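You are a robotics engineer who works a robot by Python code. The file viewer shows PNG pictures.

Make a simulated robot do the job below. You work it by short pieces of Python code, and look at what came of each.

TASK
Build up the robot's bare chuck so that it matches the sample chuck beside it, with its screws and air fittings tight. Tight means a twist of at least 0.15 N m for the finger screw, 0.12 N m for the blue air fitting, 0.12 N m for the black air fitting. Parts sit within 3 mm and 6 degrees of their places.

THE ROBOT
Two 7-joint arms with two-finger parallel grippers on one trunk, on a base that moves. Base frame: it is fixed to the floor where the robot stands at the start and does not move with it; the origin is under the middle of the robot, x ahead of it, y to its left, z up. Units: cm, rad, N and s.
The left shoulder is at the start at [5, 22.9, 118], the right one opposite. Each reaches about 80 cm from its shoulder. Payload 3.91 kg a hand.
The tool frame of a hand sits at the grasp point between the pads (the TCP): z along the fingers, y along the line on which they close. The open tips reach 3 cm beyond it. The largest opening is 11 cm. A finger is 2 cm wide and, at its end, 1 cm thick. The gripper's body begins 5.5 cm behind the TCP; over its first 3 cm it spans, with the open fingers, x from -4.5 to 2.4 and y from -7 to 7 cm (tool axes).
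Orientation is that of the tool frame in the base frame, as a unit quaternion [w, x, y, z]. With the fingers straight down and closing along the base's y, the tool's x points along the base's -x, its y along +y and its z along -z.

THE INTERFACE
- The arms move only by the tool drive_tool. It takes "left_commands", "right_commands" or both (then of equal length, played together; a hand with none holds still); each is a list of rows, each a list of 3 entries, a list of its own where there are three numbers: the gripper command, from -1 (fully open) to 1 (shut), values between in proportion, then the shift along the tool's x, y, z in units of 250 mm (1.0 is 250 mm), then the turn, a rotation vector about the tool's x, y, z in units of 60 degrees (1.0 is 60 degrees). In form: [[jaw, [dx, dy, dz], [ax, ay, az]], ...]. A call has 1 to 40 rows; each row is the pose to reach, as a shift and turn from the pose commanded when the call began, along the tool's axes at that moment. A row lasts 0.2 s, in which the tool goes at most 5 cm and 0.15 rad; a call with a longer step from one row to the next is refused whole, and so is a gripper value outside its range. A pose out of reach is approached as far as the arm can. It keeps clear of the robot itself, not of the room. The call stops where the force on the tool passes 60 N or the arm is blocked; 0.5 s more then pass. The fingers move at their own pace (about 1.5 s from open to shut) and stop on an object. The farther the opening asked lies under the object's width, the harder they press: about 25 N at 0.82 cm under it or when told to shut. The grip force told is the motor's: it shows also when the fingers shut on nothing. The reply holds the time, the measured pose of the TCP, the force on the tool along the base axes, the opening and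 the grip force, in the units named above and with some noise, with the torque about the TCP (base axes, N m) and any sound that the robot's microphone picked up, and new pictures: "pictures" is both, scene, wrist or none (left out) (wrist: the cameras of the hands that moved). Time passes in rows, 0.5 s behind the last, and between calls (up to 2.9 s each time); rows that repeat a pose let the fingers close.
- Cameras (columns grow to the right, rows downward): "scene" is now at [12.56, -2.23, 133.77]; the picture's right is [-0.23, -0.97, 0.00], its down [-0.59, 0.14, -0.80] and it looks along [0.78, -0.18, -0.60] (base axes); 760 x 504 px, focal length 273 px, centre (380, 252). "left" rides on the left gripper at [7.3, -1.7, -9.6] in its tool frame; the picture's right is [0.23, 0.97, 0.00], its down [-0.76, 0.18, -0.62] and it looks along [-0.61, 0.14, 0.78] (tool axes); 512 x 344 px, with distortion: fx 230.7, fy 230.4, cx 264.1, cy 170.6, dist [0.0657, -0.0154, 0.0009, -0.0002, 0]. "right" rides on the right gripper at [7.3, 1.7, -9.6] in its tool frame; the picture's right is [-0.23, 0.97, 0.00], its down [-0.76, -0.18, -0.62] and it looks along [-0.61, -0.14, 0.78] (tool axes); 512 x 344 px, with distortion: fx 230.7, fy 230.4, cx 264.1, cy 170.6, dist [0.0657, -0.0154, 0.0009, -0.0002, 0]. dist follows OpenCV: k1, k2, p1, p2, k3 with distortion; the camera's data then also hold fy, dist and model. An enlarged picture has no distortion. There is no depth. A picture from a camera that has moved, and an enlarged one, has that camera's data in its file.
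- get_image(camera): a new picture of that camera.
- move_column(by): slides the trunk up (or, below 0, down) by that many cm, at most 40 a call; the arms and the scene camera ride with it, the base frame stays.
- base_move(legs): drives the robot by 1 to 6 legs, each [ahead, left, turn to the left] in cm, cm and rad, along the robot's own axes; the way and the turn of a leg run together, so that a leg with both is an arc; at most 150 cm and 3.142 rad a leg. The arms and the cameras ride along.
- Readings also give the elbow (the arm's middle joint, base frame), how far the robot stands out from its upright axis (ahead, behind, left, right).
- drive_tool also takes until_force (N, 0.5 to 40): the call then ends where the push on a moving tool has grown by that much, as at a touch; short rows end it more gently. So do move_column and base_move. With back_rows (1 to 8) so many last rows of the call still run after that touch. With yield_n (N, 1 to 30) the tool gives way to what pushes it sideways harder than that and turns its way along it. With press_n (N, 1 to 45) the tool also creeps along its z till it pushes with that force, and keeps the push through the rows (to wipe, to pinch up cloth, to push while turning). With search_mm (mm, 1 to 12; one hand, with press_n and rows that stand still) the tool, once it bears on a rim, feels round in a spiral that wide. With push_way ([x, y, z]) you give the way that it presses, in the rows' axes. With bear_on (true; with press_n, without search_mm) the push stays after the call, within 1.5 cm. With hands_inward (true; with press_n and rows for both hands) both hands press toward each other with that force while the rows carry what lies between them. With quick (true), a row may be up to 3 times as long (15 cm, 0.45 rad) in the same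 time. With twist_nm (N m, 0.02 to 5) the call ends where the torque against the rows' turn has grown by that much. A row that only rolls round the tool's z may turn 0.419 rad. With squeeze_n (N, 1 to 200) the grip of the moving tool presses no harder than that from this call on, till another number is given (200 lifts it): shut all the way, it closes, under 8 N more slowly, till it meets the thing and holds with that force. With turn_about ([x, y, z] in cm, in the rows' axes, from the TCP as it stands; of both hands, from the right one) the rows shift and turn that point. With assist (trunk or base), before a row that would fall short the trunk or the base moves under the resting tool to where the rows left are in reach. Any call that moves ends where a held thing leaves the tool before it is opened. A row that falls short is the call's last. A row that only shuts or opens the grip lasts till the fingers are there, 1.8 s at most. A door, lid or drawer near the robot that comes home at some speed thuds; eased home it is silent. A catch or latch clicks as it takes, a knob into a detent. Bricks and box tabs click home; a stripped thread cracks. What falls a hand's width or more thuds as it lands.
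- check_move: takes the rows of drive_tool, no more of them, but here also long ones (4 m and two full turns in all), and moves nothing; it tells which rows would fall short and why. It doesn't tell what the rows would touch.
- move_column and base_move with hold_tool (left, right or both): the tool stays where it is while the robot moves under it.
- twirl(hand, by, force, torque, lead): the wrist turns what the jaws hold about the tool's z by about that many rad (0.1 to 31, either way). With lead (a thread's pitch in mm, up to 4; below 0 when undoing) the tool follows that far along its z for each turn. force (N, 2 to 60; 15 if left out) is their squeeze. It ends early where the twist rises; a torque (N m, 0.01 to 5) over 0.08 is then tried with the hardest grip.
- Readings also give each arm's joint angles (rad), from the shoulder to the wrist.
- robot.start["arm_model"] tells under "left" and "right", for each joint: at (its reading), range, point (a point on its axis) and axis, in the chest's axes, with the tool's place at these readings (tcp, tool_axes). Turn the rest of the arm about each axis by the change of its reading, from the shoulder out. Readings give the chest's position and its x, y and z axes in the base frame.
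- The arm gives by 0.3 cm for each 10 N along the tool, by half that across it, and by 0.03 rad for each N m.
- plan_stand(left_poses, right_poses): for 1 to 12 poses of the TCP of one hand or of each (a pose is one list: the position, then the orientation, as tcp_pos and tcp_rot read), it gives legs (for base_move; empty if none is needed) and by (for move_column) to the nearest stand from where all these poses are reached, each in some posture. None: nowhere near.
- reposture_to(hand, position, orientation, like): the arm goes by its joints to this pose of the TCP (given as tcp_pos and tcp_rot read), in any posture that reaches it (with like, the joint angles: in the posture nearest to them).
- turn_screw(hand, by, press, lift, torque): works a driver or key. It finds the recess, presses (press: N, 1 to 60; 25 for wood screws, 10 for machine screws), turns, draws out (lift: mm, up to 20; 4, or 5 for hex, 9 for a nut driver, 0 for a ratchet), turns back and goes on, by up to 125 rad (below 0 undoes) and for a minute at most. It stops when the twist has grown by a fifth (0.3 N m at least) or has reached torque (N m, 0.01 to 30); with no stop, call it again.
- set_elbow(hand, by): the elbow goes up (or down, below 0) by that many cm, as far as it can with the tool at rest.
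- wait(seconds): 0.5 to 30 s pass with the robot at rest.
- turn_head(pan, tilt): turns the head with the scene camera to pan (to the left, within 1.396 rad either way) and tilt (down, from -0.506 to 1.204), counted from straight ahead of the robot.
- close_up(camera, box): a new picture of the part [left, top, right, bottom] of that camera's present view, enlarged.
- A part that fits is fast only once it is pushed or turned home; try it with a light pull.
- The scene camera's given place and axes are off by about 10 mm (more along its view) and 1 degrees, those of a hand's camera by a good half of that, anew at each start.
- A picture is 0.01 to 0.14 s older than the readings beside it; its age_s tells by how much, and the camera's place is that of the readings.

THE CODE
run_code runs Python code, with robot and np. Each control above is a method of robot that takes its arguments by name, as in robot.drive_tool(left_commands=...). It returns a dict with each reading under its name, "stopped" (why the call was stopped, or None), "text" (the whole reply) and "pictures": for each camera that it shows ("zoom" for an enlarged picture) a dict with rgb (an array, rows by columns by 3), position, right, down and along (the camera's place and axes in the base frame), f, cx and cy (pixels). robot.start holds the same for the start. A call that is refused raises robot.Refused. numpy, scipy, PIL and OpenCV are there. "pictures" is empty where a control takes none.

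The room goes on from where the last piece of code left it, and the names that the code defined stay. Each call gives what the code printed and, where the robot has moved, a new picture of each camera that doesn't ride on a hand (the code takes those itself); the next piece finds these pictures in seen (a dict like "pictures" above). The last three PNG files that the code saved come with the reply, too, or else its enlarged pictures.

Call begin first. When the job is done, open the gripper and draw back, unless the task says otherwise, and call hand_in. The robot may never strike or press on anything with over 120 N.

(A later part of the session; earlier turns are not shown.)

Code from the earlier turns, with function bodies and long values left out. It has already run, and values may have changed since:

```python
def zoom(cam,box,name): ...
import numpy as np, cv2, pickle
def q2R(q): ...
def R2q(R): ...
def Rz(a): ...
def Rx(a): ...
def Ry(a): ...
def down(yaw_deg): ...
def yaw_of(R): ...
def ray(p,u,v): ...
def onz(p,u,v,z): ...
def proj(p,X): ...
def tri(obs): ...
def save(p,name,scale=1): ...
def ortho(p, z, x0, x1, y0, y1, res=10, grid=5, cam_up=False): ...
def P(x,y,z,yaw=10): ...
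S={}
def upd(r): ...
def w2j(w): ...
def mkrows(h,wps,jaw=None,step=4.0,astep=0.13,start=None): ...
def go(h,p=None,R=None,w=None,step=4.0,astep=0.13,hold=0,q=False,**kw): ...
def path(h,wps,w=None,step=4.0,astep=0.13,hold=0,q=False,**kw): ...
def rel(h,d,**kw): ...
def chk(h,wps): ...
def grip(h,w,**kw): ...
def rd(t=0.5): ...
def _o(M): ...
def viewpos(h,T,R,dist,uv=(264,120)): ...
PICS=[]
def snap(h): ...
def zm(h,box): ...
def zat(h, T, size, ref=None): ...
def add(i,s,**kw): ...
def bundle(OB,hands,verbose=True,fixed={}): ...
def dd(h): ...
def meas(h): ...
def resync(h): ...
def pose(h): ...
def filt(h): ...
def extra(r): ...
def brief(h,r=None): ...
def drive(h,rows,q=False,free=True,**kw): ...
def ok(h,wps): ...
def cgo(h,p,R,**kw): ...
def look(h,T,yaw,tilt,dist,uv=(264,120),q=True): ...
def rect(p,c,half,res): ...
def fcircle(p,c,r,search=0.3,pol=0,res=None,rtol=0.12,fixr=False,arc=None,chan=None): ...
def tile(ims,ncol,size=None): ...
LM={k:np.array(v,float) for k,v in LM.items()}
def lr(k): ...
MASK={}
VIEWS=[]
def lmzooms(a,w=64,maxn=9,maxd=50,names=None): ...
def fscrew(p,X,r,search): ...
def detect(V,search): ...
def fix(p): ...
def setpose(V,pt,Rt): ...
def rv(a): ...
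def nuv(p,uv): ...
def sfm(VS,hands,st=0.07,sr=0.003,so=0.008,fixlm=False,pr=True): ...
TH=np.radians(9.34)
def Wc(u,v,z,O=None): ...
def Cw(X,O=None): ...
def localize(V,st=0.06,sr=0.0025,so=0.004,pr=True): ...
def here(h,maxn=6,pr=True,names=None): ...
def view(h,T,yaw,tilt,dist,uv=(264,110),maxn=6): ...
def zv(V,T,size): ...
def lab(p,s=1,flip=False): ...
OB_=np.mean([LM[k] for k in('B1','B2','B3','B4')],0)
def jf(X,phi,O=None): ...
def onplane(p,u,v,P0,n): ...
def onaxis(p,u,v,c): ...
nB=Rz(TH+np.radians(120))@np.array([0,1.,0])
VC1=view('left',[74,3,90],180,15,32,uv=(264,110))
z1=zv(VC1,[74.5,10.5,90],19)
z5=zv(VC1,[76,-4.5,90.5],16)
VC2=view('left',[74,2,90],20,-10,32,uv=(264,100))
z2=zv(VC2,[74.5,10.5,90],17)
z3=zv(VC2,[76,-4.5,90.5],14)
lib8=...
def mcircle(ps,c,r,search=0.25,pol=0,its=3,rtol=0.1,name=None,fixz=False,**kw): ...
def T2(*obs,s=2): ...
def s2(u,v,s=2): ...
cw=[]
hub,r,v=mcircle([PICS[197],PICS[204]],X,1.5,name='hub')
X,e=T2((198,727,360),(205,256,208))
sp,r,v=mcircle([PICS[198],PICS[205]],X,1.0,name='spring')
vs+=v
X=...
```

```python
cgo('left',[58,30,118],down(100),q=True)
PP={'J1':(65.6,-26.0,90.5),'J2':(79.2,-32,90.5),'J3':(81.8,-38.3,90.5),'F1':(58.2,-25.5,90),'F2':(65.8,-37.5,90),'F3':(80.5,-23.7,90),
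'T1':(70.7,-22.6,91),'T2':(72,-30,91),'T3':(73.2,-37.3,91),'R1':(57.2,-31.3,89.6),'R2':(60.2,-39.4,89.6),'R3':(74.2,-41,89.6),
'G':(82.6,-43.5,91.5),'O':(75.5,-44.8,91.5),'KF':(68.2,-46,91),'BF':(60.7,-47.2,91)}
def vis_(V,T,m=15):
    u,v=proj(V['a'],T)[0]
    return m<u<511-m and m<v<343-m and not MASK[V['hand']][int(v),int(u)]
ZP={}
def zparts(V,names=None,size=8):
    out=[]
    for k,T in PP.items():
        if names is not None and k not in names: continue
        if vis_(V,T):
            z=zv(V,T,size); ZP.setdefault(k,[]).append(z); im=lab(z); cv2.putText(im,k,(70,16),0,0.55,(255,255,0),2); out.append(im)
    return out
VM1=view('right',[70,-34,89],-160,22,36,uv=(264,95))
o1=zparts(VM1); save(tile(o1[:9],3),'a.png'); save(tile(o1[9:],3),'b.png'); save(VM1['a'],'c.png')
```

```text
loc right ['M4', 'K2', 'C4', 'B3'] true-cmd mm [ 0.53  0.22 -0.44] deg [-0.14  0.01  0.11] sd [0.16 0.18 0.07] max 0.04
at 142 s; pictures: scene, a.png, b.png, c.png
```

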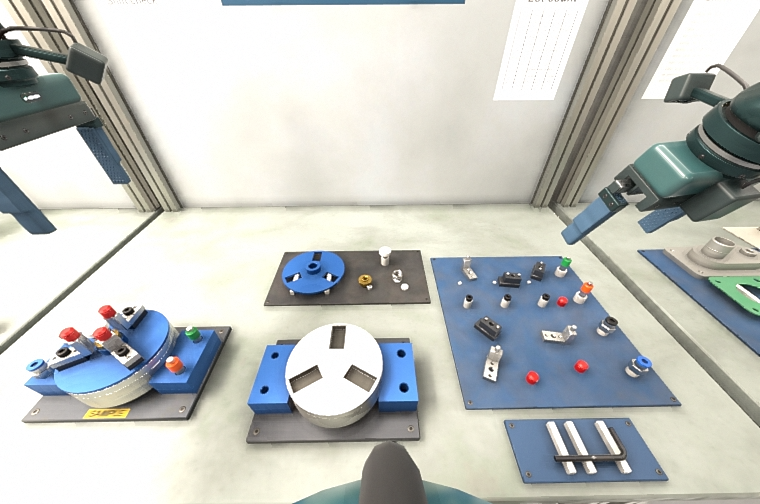

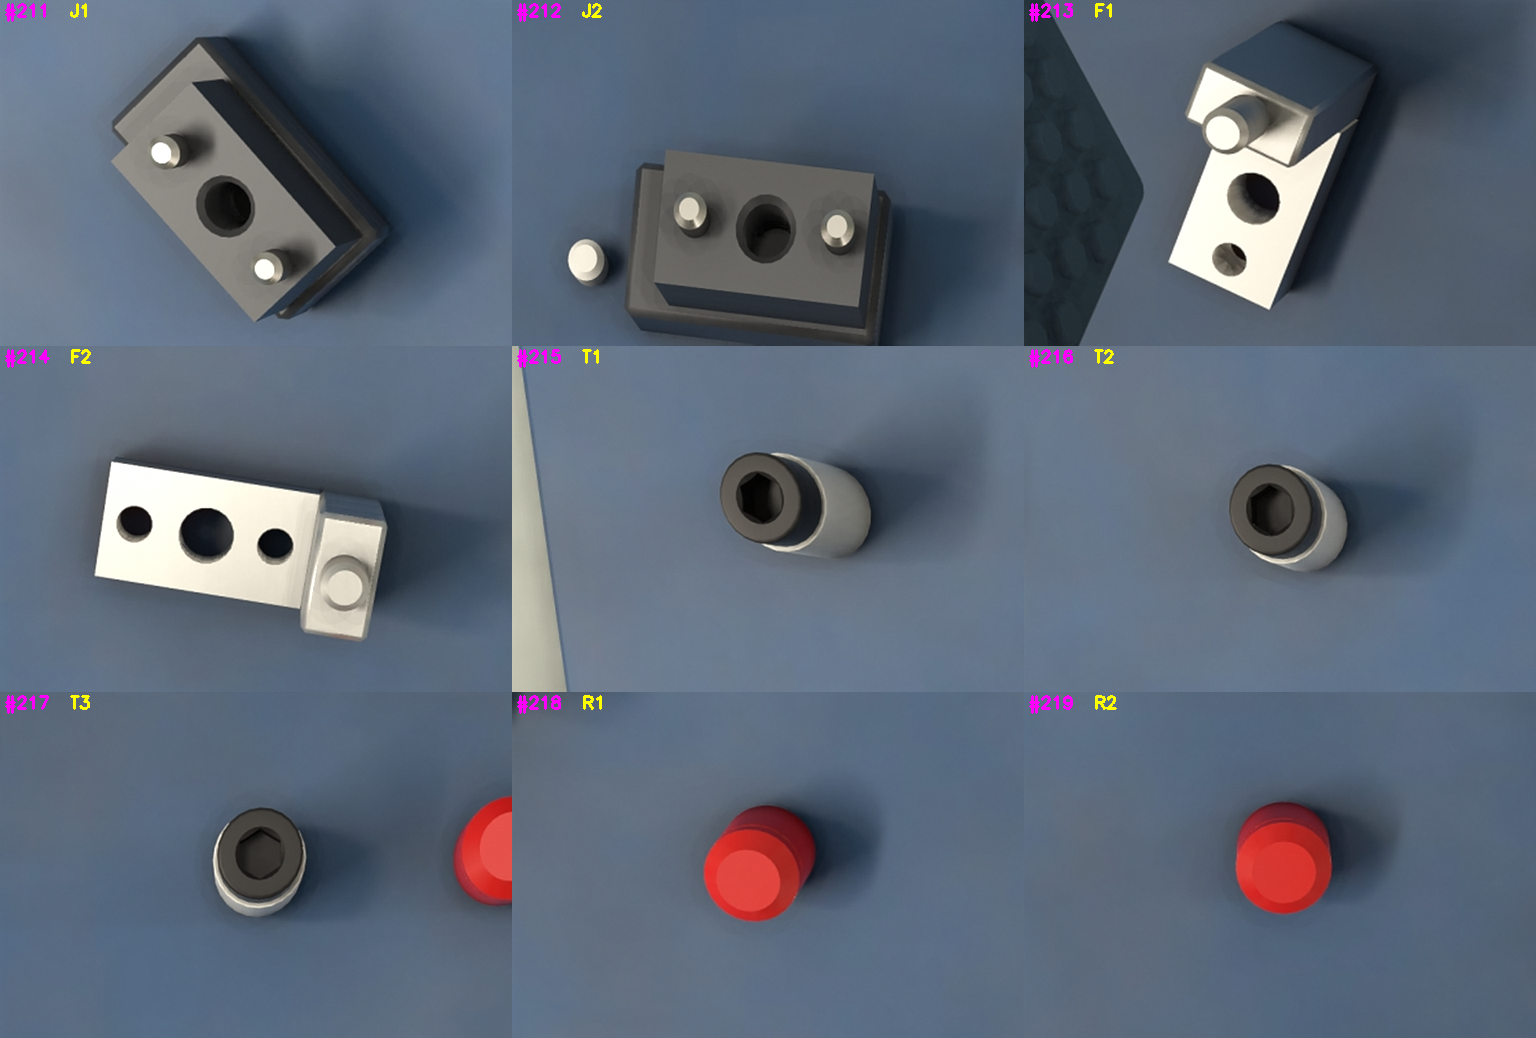

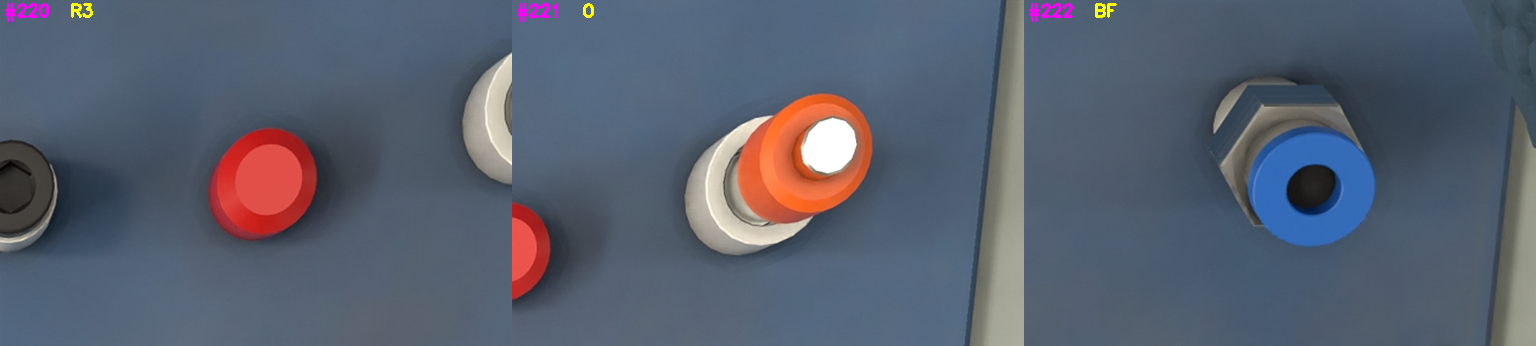

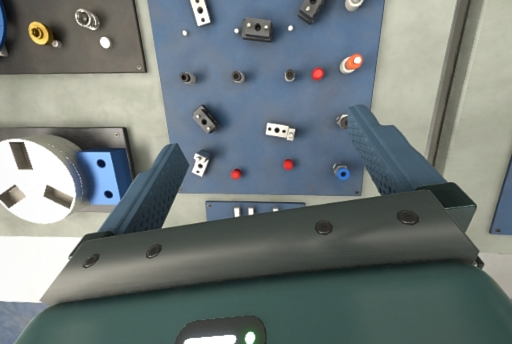

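```python
VM2=view('right',[71,-34,89],10,-8,39,uv=(264,95))
o1=zparts(VM2); save(tile(o1[:9],3),'a.png'); save(tile(o1[9:],3),'b.png'); save(VM2['a'],'c.png')
```

```text
loc right ['C4'] true-cmd mm [ 0.53 -0.14  0.74] deg [ 0.01 -0.07 -0.05] sd [0.52 0.51 0.56] max 0.00
at 147 s; pictures: scene, a.png, b.png, c.png
```

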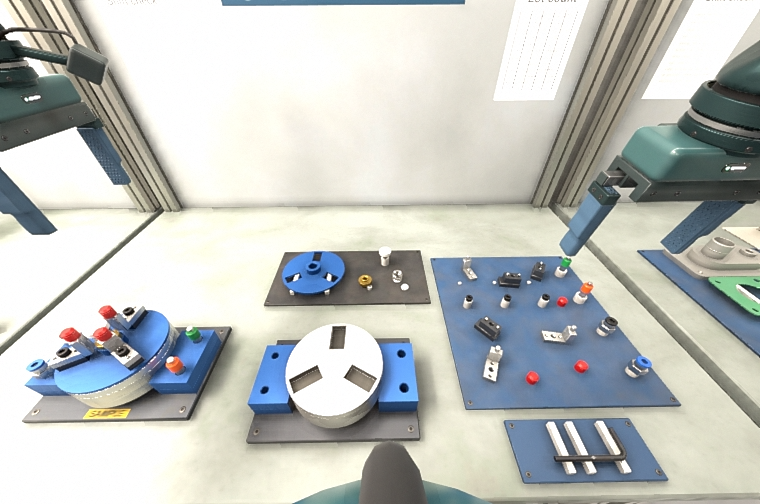

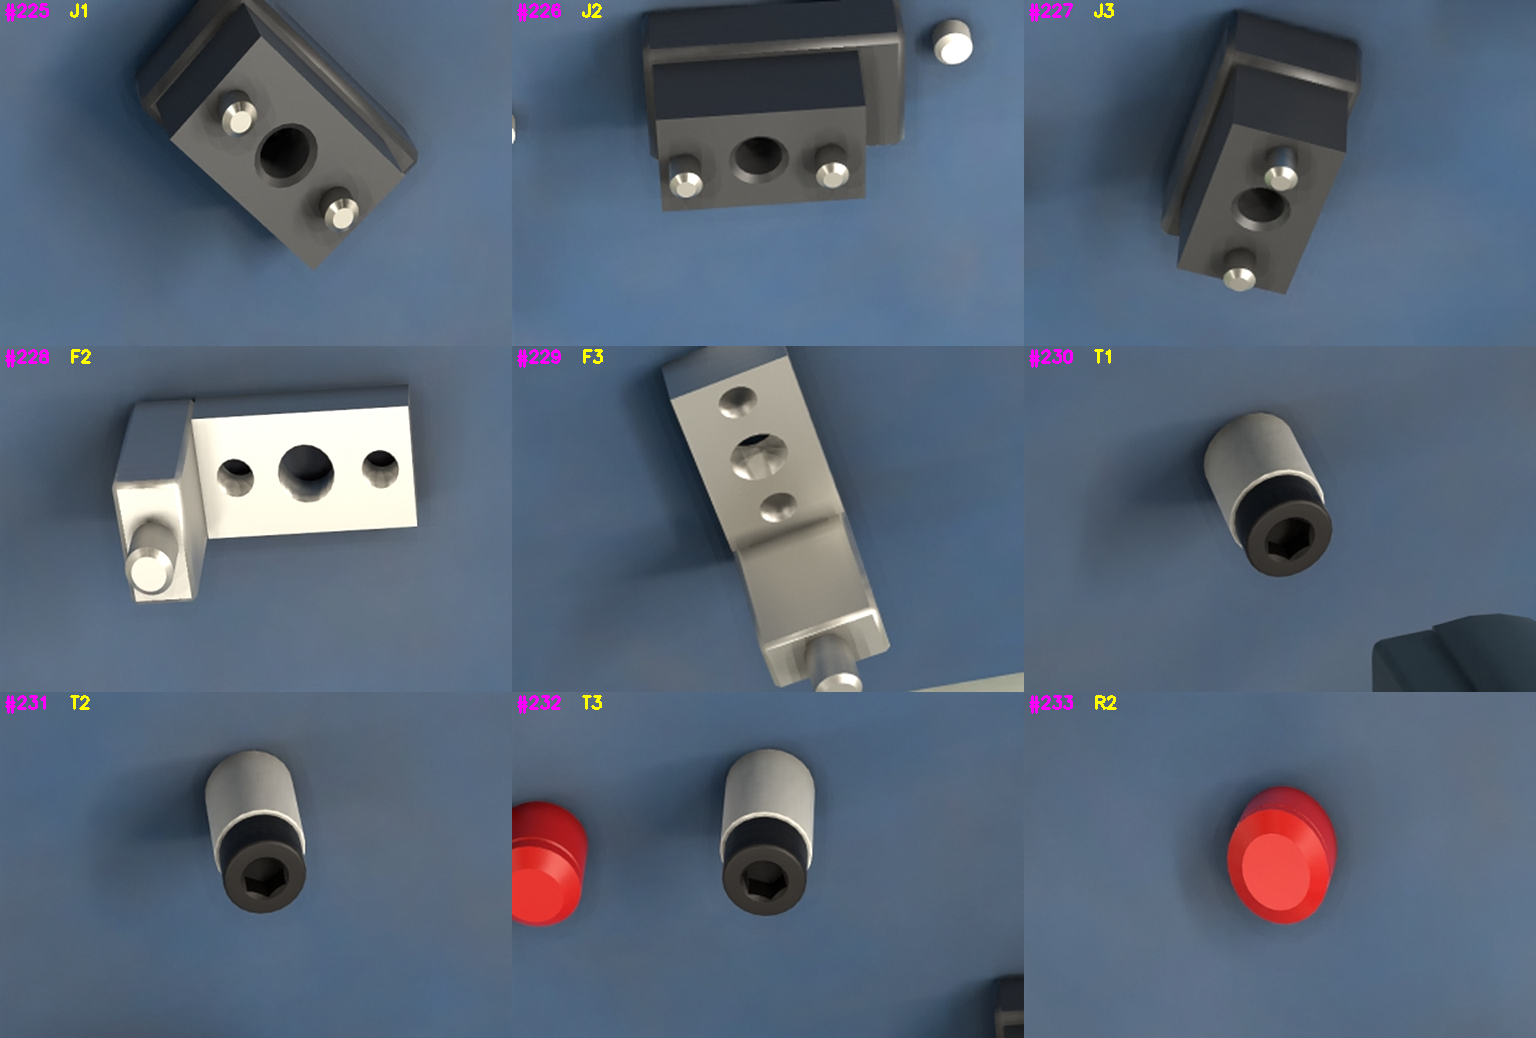

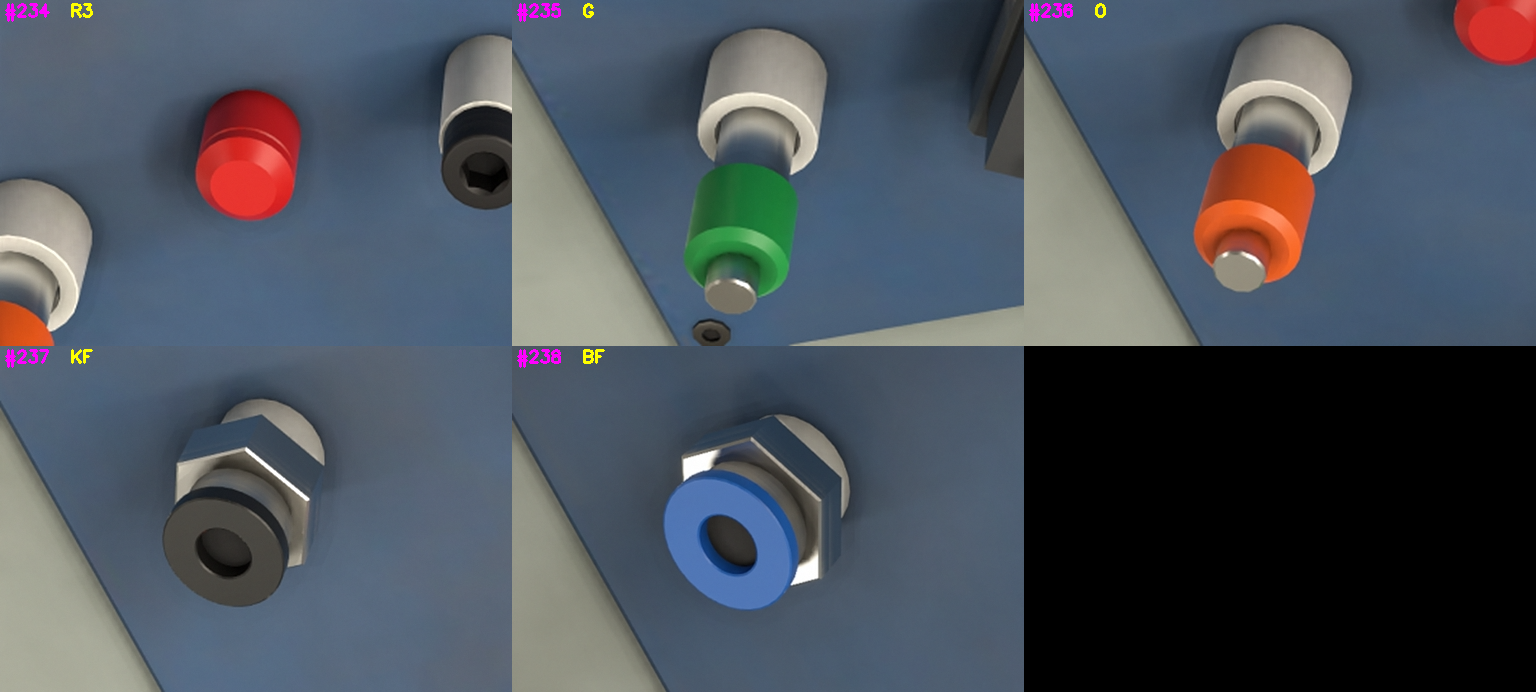

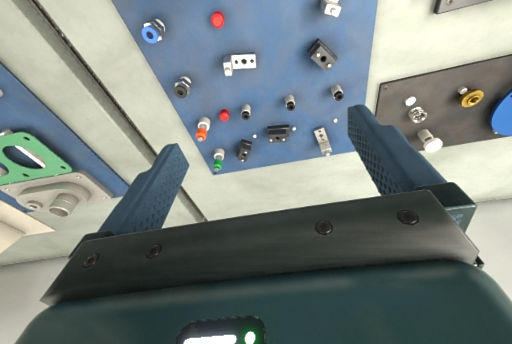

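```python
lib9=r'''
LMT={}
def lr(k): return LMT[k][0] if k in LMT else (0.205 if k[0] in 'BS' else 0.16)
def lmzooms(a,w=56,maxn=9,maxd=62,names=None):
    h=a['hand'];out={};cand=[]
    for k,X in LM.items():
        if names is not None and k not in names: continue
        d=X-a['position'];zz=d@a['along']
        if zz<5 or np.linalg.norm(d)>maxd or zz/np.linalg.norm(d)<0.55 or -d[2]/np.linalg.norm(d)<0.42: continue
        u,v=proj(a,X)[0]
        if not(6<u<505 and 6<v<337) or MASK[h][int(v),int(u)]: continue
        cand.append((np.linalg.norm(d),k,u,v,zz))
    n=0;obs={};Xs={}
    for _,k,u,v,zz in sorted(cand):
        if n>=maxn: break
        ww=np.clip((5*lr(k)+3.0)*230/zz,40,200);hh=ww*344/512
        l=np.clip(u-ww/2,0,512-ww);t=np.clip(v-hh/2,0,344-hh)
        out[k]=zm(h,[l,t,l+ww,t+hh])
        o=det1(out[k],k,0.45)
        if o is not None: obs[k]=o['uv'];Xs[k]=o['X'];n+=1
    V=dict(hand=h,a=a,z=out,cmd=pose(h),meas=meas(h),obs=obs,X=Xs,joints=S[h+'_joint angles'],chest=S['chest position'],more=[]); VIEWS.append(V)
    return V
def det1(p,k,search):
    if k in LMT:
        r,pol=LMT[k][:2]
        o=fcircle(p,LM[k],r,search*0.7,pol,res=min(150,50/r),rtol=0.07)
        good=o is not None and o['inl']>0.6 and abs(o['r']/r-1)<0.04
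    else:
        o=fscrew(p,LM[k],lr(k),search)
        good=o is not None and o['inl']>0.6 and abs(o['r']/lr(k)-1)<0.15
    return o if good else None
def here(h,maxn=6,pr=True,names=None):
    a=snap(h);V=lmzooms(a,maxn=maxn,names=names);localize(V,pr=pr);return V
'''
open('lib.py','a').write(lib9); exec(lib9)
V=here('right'); print(list(V['z']))
VM2['z']=V['z'];VM2['obs']=V['obs'];localize(VM2);VIEWS.remove(V)
VM3=view('right',[77,-33,89],-25,22,33,uv=(264,110))
o1=zparts(VM3,['J1','J2','J3','F3','G','O','KF','T1','T2','T3','R3','BF']); save(tile(o1[:6],3),'a.png'); save(tile(o1[6:],3),'b.png'); save(VM3['a'],'c.png')
```

```text
loc right ['C4', 'M3'] true-cmd mm [ 1.43 -0.05 -0.4 ] deg [ 0.06 -0.03  0.03] sd [0.44 0.51 0.39] max 0.01
['C4', 'M3']
loc right ['C4', 'M3'] true-cmd mm [ 1.43 -0.05 -0.4 ] deg [ 0.06 -0.03  0.03] sd [0.44 0.51 0.39] max 0.01
Traceback (most recent call last):
  File "code40", line 38, in <module>
    VM2['z']=V['z'];VM2['obs']=V['obs'];localize(VM2);VIEWS.remove(V)
                                                      ~~~~~~~~~~~~^^^
ValueError: The truth value of an array with more than one element is ambiguous. Use a.any() or a.all()
at 147 s; pictures: 494_zoom.png, 495_zoom.png
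```

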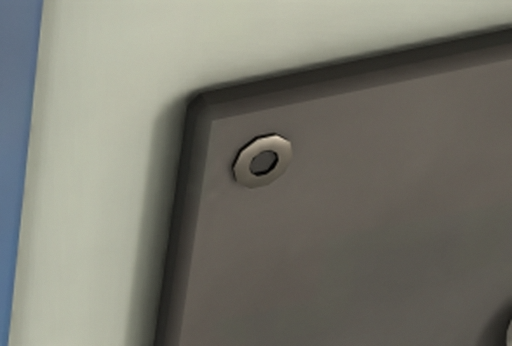

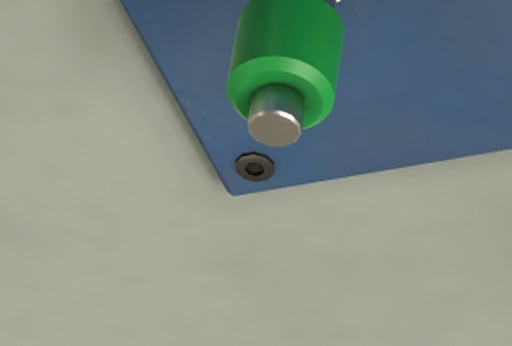

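```python
VIEWS.pop()
VM3=view('right',[76,-33,89],-25,22,36,uv=(264,110))
o1=zparts(VM3,['J1','J2','J3','F3','G','O','KF','T1','T2','T3','R3','BF']); save(tile(o1[:6],3),'a.png'); save(tile(o1[6:],3),'b.png'); save(VM3['a'],'c.png')
```

```text
loc right ['M2', 'C3', 'K3', 'M4'] true-cmd mm [-0.86 -0.09  2.15] deg [ 0.26 -0.19 -0.02] sd [0.27 0.25 0.11] max 0.09
at 149 s; pictures: scene, a.png, b.png, c.png
```

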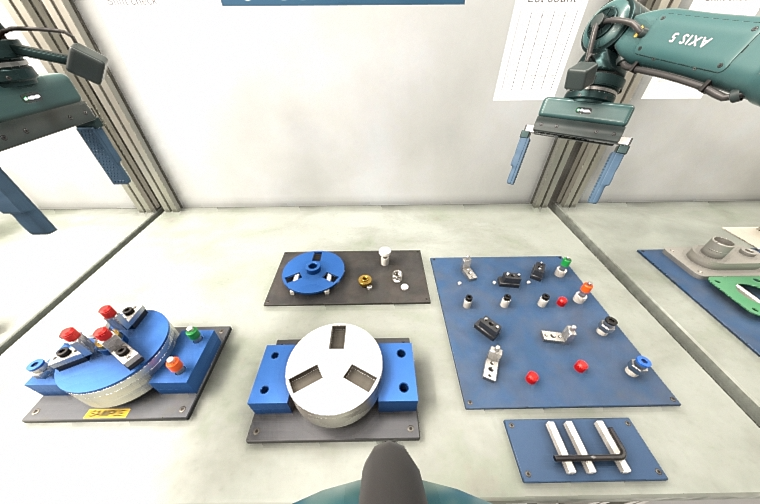

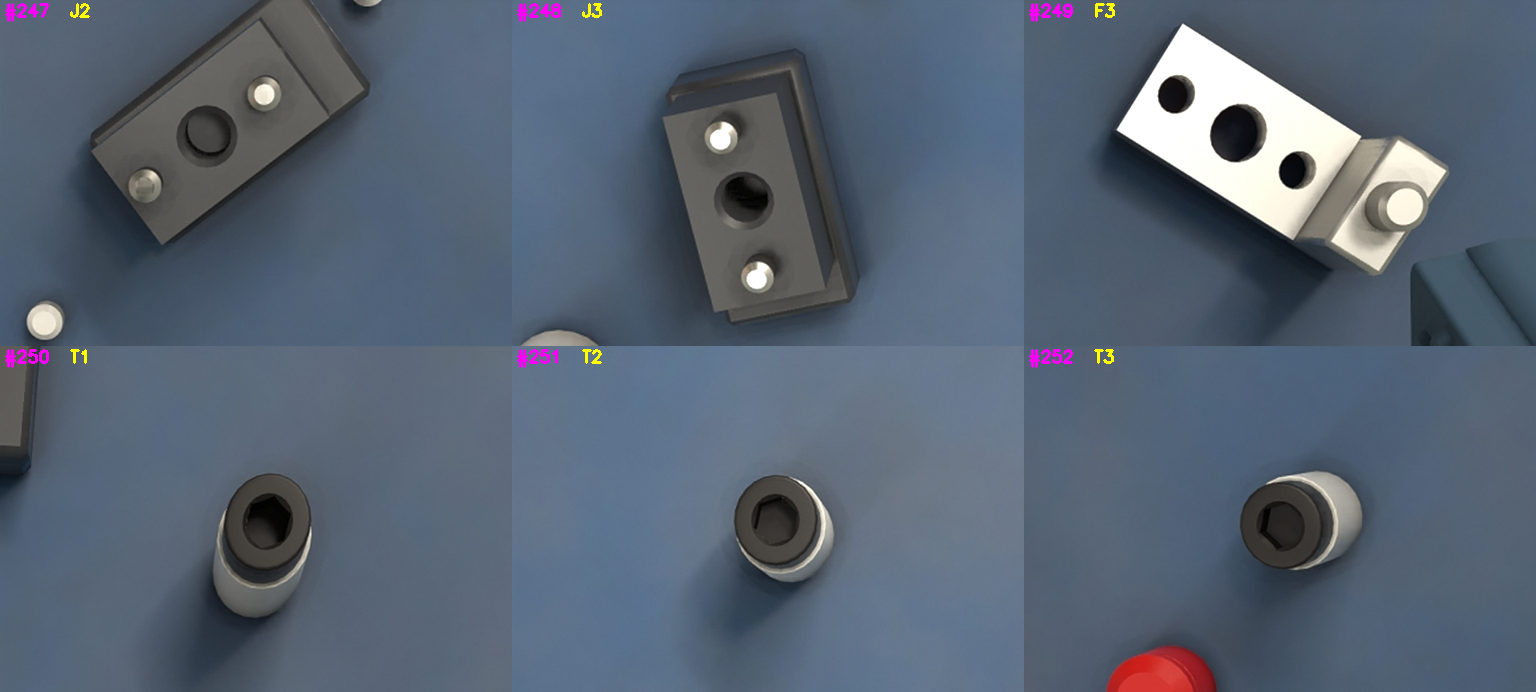

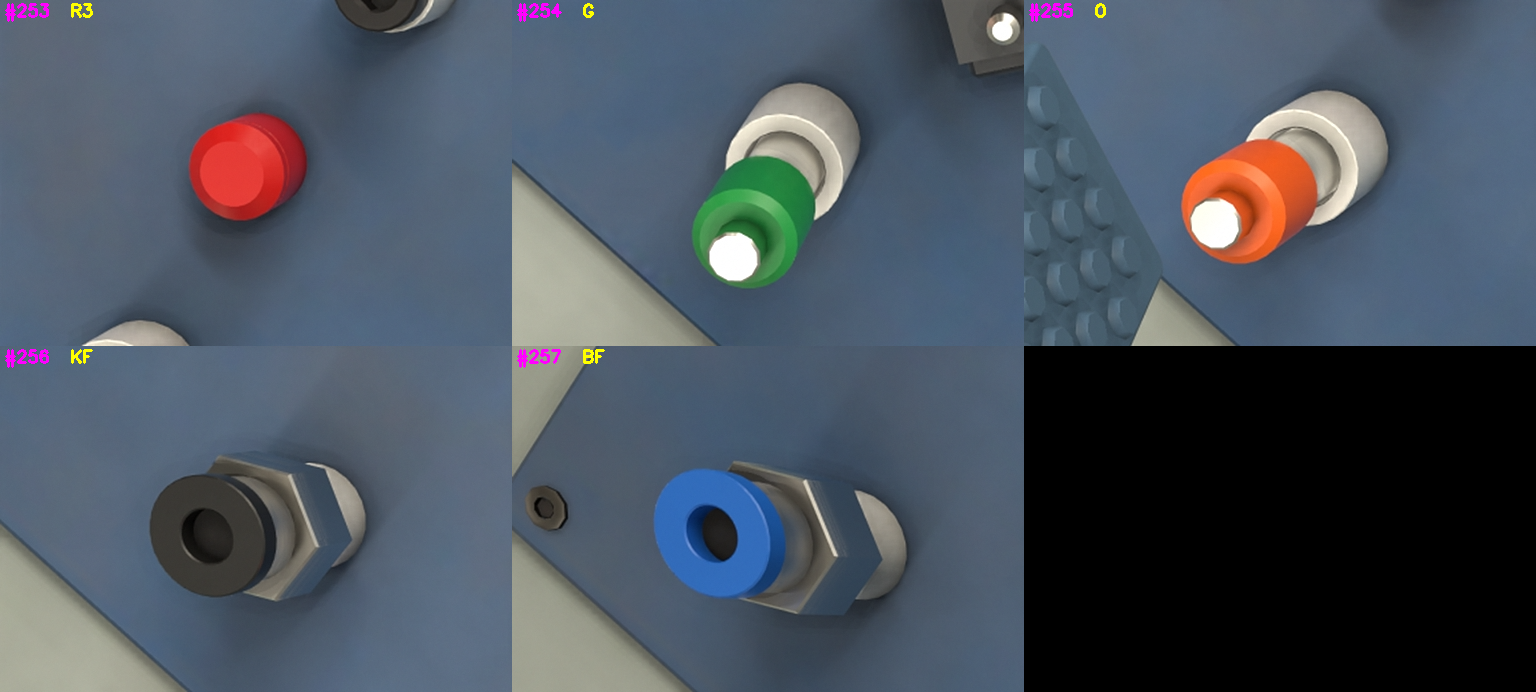

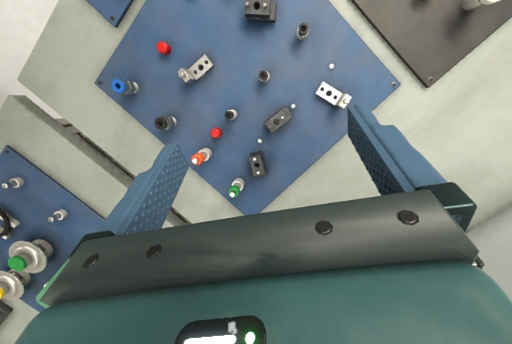

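```python
picks={211:dict(j1a=(161,152),j1b=(264,269),j1h=(226,206),j1c1=(193,82),j1c2=(336,246),j1c3=(255,321),j1c4=(111,160)),
212:dict(j2a=(177,208),j2b=(324,226),j2h=(254,229),j2c1=(154,151),j2c2=(362,174),j2c3=(350,306),j2c4=(142,283),p2=(74,259)),
214:dict(f2c1=(111,116),f2c2=(95,229),f2o=(134,178),f2h=(206,189),f2i=(275,200),f2s=(345,242)),
215:dict(t1=(247,152)),216:dict(t2=(246,164)),217:dict(t3=(260,161)),219:dict(r2=(260,180)),220:dict(r3=(268,179)),221:dict(o=(317,145)),222:dict(bf=(289,189)),
225:dict(j1b=(241,122),j1a=(343,217),j1h=(286,155),j1c3=(261,36),j1c4=(403,172),j1c1=(316,270),j1c2=(170,138)),
226:dict(j2b=(174,188),j2a=(321,177),j2h=(247,159),j2c3=(144,119),j2c4=(353,106),j2c1=(354,198),j2c2=(150,212),p2=(442,48)),
227:dict(j3b=(257,180),j3a=(215,280),j3h=(236,209),j3c1=(208,123),j3c2=(322,152),j3c3=(262,294),j3c4=(153,266)),
228:dict(f2c2=(408,60),f2c1=(417,180),f2o=(380,123),f2h=(306,128),f2i=(235,132),f2s=(149,226)),
229:dict(f3c1=(158,54),f3c2=(275,11),f3o=(226,56),f3h=(247,110),f3i=(266,161)),
230:dict(t1=(264,192)),231:dict(t2=(264,185)),232:dict(t3=(252,187)),233:dict(r2=(252,180)),234:dict(r3=(243,188)),235:dict(g=(218,297)),236:dict(o=(216,271)),237:dict(kf=(224,204)),238:dict(bf=(216,199)),
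247:dict(j2a=(264,94),j2b=(144,186),j2h=(207,135)),
248:dict(j3b=(208,139),j3a=(245,278),j3h=(232,200),j3c1=(151,116),j3c2=(265,93),j3c3=(314,288),j3c4=(201,312)),
249:dict(f3c2=(159,23),f3c1=(91,131),f3o=(152,94),f3h=(214,132),f3i=(273,170)),
250:dict(t1=(268,175)),251:dict(t2=(263,174)),252:dict(t3=(256,179)),253:dict(r3=(231,173)),254:dict(g=(222,256)),255:dict(o=(192,222)),256:dict(kf=(207,190)),257:dict(bf=(200,187))}
tmp=set()
for V in (VM1,VM2,VM3):
    for p in V['more']:
        for k,uv in picks.get(p['id'],{}).items(): V['z'][k]=p;V['obs'][k]=np.array(uv,float);tmp.add(k)
for k in tmp: LM[k]=tri([(V['z'][k],*V['obs'][k]) for V in (VM1,VM2,VM3) if k in V['obs']])[0]
OB0=OB_.copy()
sfm(VIEWS,['right','left'],st=0.08)
PT={k:LM.pop(k) for k in sorted(tmp)}
for V in (VM1,VM2,VM3):
    for k in tmp: V['obs'].pop(k,None)
OB_=np.mean([LM[k] for k in('B1','B2','B3','B4')],0); OS_=np.mean([LM[k] for k in('S1','S2','S3','S4')],0); print(OB_,OB0)
d=LM['B1']+LM['B2']-LM['B3']-LM['B4'];print(np.degrees(np.arctan2(d[1],d[0]))-90,np.linalg.norm(d)/2)
for k,v in PT.items(): print(k,v)
```

```text
r [ 52.   0. 112.]     0 n 7 d mm [ 0.2  -0.08 -0.28] deg [ 0.04 -0.09  0.16] max mm 0.05 meas [0.2 0.5 0.3]
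r [ 53.   0. 110.]   -90 n 3 d mm [-0.42  0.17 -0.14] deg [ 0.1   0.09 -0.08] max mm 0.05 meas [-0.4 -0.8  0.7]
r [ 56.  -4. 112.]  -175 n 9 d mm [-0.67  0.71  1.  ] deg [ 0.13  0.14 -0.1 ] max mm 0.03 meas [-0.   1.1  0.2]
r [ 53. -23. 111.]  -175 n 9 d mm [-1.5   0.17  0.6 ] deg [-0.09  0.13  0.19] max mm 0.04 meas [-1.1 -0.5  1.2]
r [ 56. -28. 111.]   -90 n 4 d mm [ 0.33  0.3  -0.2 ] deg [ 0.04 -0.04  0.06] max mm 0.04 meas [0.5 0.6 0.7]
r [ 58. -29. 111.]     0 n 8 d mm [ 0.14  0.52 -0.19] deg [-0.01  0.02  0.21] max mm 0.06 meas [-0.6  0.7 -0.5]
r [ 75. -31. 117.]    -0 n 3 d mm [-1.7  -1.2  -0.18] deg [-0.11  0.06 -0.2 ] max mm 0.03 meas [-2.9 -1.6 -0.6]
r [ 75. -33. 113.]  -170 n 3 d mm [ 0.97 -0.32 -0.16] deg [-0.1  -0.15 -0.11] max mm 0.01 meas [0.5 0.2 0.6]
r [ 73. -19. 112.]  -150 n 3 d mm [-1.01 -0.52 -0.34] deg [-0.2   0.11 -0.14] max mm 0.03 meas [-1.5 -1.3  0.4]
r [ 68. -15. 104.]   -30 n 7 d mm [-0.07  0.87 -0.02] deg [-0.12  0.11  0.03] max mm 0.04 meas [-0.   1.  -0.8]
r [ 53.  -8. 103.]  -130 n 5 d mm [-0.02  0.05 -0.95] deg [ 0.14 -0.07 -0.07] max mm 0.03 meas [ 0.9  0.9 -1. ]
r [ 53. -28. 100.]  -180 n 6 d mm [-0.15 -0.93  0.39] deg [ 0.01  0.01 -0.06] max mm 0.03 meas [ 0.4 -0.4  0.3]
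l [ 54.  23. 117.]   170 n 4 d mm [ 0.36 -0.63  0.11] deg [-0.16  0.    0.18] max mm 0.03 meas [-0.1 -0.6  0.4]
l [ 53.   1. 113.]  -180 n 7 d mm [ 0.18 -0.43 -0.19] deg [-0.02  0.06  0.01] max mm 0.05 meas [-0.2 -0.4 -0.3]
l [ 73.   4. 111.]   170 n 5 d mm [ 0.13 -0.4  -1.22] deg [ 0.03 -0.16  0.02] max mm 0.04 meas [ 1.  -0.6 -1.9]
l [ 69.   1. 110.]    90 n 4 d mm [0.82 0.29 0.09] deg [ 0.04  0.05 -0.14] max mm 0.05 meas [-0.2 -0.3  0.4]
l [ 73.   2. 113.]    20 n 6 d mm [0.28 0.2  0.31] deg [-0.18  0.12  0.19] max mm 0.03 meas [0.2 1.6 1. ]
l [ 55.   0. 106.]    20 n 3 d mm [ 0.78 -0.91  0.76] deg [-0.03 -0.12 -0.09] max mm 0.04 meas [-0.1 -1.5  1. ]
l [ 55.  20. 116.]    20 n 6 d mm [ 0.76 -0.7   0.06] deg [-0.14 -0.05  0.08] max mm 0.03 meas [ 1.8 -0.   0.1]
l [ 54.   4. 105.]   100 n 4 d mm [0.12 0.3  0.78] deg [0.11 0.13 0.08] max mm 0.04 meas [0.6 0.5 0.4]
l [ 46.  32. 111.]  -175 n 6 d mm [-1.09 -0.25 -0.55] deg [-0.17 -0.04  0.11] max mm 0.05 meas [-0.2  0.4 -0.7]
l [ 46.  29. 113.]    25 n 4 d mm [-0.74  0.02 -0.32] deg [ 0.05  0.07 -0.05] max mm 0.04 meas [-1.6  0.6 -0.3]
l [ 48.  -4. 110.]    25 n 3 d mm [ 0.08  1.06 -0.01] deg [0.12 0.2  0.04] max mm 0.02 meas [-0.8  1.3  2. ]
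l [ 50.  -1. 110.]  -175 n 6 d mm [ 0.55 -0.07 -0.75] deg [ 0.14 -0.12 -0.06] max mm 0.03 meas [ 0.7  0.4 -0.6]
l [ 74.   4. 110.]   180 n 4 d mm [0.98 0.51 0.47] deg [ 0.13  0.14 -0.07] max mm 0.05 meas [ 0.9 -0.8  0.4]
l [ 67.  -1. 109.]    20 n 4 d mm [-0.52  0.43 -0.09] deg [ 0.07 -0.18 -0.18] max mm 0.04 meas [-0.3  0.8  0.5]
r [ 66. -37. 113.]  -160 n 32 d mm [ 0.14  0.33 -0.47] deg [-0.17  0.03  0.12] max mm 0.33 meas [ 1.1 -0.4 -0.2]
r [ 61. -34. 115.]    10 n 44 d mm [ 0.62 -0.12  0.18] deg [-0.01  0.03 -0.02] max mm 0.36 meas [ 0.8 -0.3  1.6]
r [ 79. -33. 113.]   -25 n 27 d mm [-0.2   0.47  1.59] deg [ 0.14  0.01 -0.01] max mm 0.12 meas [-1.4 -1.1  2.6]
rms mm 0.04897018218377277
right [ 0.354  0.478 -0.689] [ 0.123 -0.577 -0.49 ] sd [0.036 0.029 0.105] [0.054 0.055 0.065]
left [-0.246  0.632  0.408] [ 0.106 -0.166  0.195] sd [0.034 0.029 0.107] [0.057 0.059 0.065]
[52.21  -1.264 88.961] [52.21  -1.248 89.017]
9.275963151345252 21.18693125453201
bf [ 60.766 -47.46   91.944]
f2c1 [ 66.257 -35.063  89.404]
f2c2 [ 64.467 -35.058  89.375]
f2h [ 65.36 -36.71  89.39]
f2i [ 65.353 -37.812  89.381]
f2o [ 65.358 -35.562  89.391]
f2s [ 65.336 -38.862  92.642]
f3c1 [ 78.474 -25.327  89.354]
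f3c2 [ 77.777 -23.65   89.393]
f3h [ 79.633 -23.839  89.358]
f3i [ 80.659 -23.421  89.359]
f3o [ 78.584 -24.285  89.355]
g [ 82.971 -43.845  93.605]
j1a [ 65.841 -24.897  91.651]
j1b [ 64.352 -26.595  91.701]
j1c1 [ 66.875 -25.079  91.064]
j1c2 [ 64.763 -27.482  91.045]
j1c3 [ 63.422 -26.299  91.056]
j1c4 [ 65.521 -23.882  90.962]
j1h [ 65.111 -25.731  91.062]
j2a [ 78.264 -31.081  91.598]
j2b [ 78.281 -33.331  91.639]
j2c1 [ 79.103 -30.533  91.113]
j2c2 [ 79.166 -33.728  91.101]
j2c3 [ 77.415 -33.771  90.995]
j2c4 [ 77.319 -30.563  91.102]
j2h [ 78.264 -32.18   91.043]
j3a [ 82.866 -39.087  91.532]
j3b [ 80.795 -38.193  91.569]
j3c1 [ 80.065 -38.85   91.027]
j3c2 [ 80.806 -37.206  90.992]
j3c3 [ 83.709 -38.455  91.027]
j3c4 [ 82.999 -40.132  90.996]
j3h [ 81.844 -38.643  91.027]
kf [ 68.156 -46.279  91.874]
o [ 75.569 -45.046  93.608]
p2 [ 78.015 -28.94   88.824]
r2 [ 60.189 -39.401  90.065]
r3 [ 74.003 -41.16   90.063]
t1 [ 70.878 -22.509  91.119]
t2 [ 72.081 -29.922  91.14 ]
t3 [ 73.281 -37.324  91.111]
at 149 s; pictures: none, as the robot has not moved
```

```python
cgo('right',[60,-34,112],down(-90),q=True)
def toolpts(h,P): 
    pt,Rt=pose(h); return pt+np.array(P,float)@Rt.T
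def wire(im,p,segs,s=1,col=(0,255,0)):
    for a,b in segs:
        t=np.linspace(0,1,6)[:,None]
        uv=((proj(p,np.array(a)*(1-t)+np.array(b)*t)+.5)*s-.5)
        if np.abs(uv).max()<1e4: cv2.polylines(im,[np.round(uv*16).astype(np.int32)],False,col,1,cv2.LINE_AA,4)
    return im
def fingersegs(h,w,pz=None):
    pt,Rt=pose(h) if pz is None else pz
    sg=[]
    for s in(-1,1):
        y=s*w/2
        c=[(-1,y,-1),(-1,y,3),(1,y,3),(1,y,-1)]
        sg+=[(c[i],c[i+1]) for i in range(3)]+[((1,y,3),(1,y+s,3)),((1,y+s,3),(1,y+s,0))]
    return [(pt+Rt@np.array(a,float),pt+Rt@np.array(b,float)) for a,b in sg]
FG={}
def fingerpics(h):
    ims=[]
    for w in (9,5,1.5):
        grip(h,w,q=True); rd(0.5); ww=S[h+'_grip_width']; a=snap(h)
        for s in (-1,1):
            z=zat(h,toolpts(h,[0,s*ww/2,2.2]),5.5,a); FG[(h,w,s)]=(z,ww)
            ims.append(wire(lab(z,1.5),z,fingersegs(h,ww),1.5))
        print(w,ww)
    return ims
ims=fingerpics('right')
save(tile(ims,2),'a.png')
```

```text
9 9.01
5 5.03
1.5 1.47
at 155 s; pictures: scene, a.png
```

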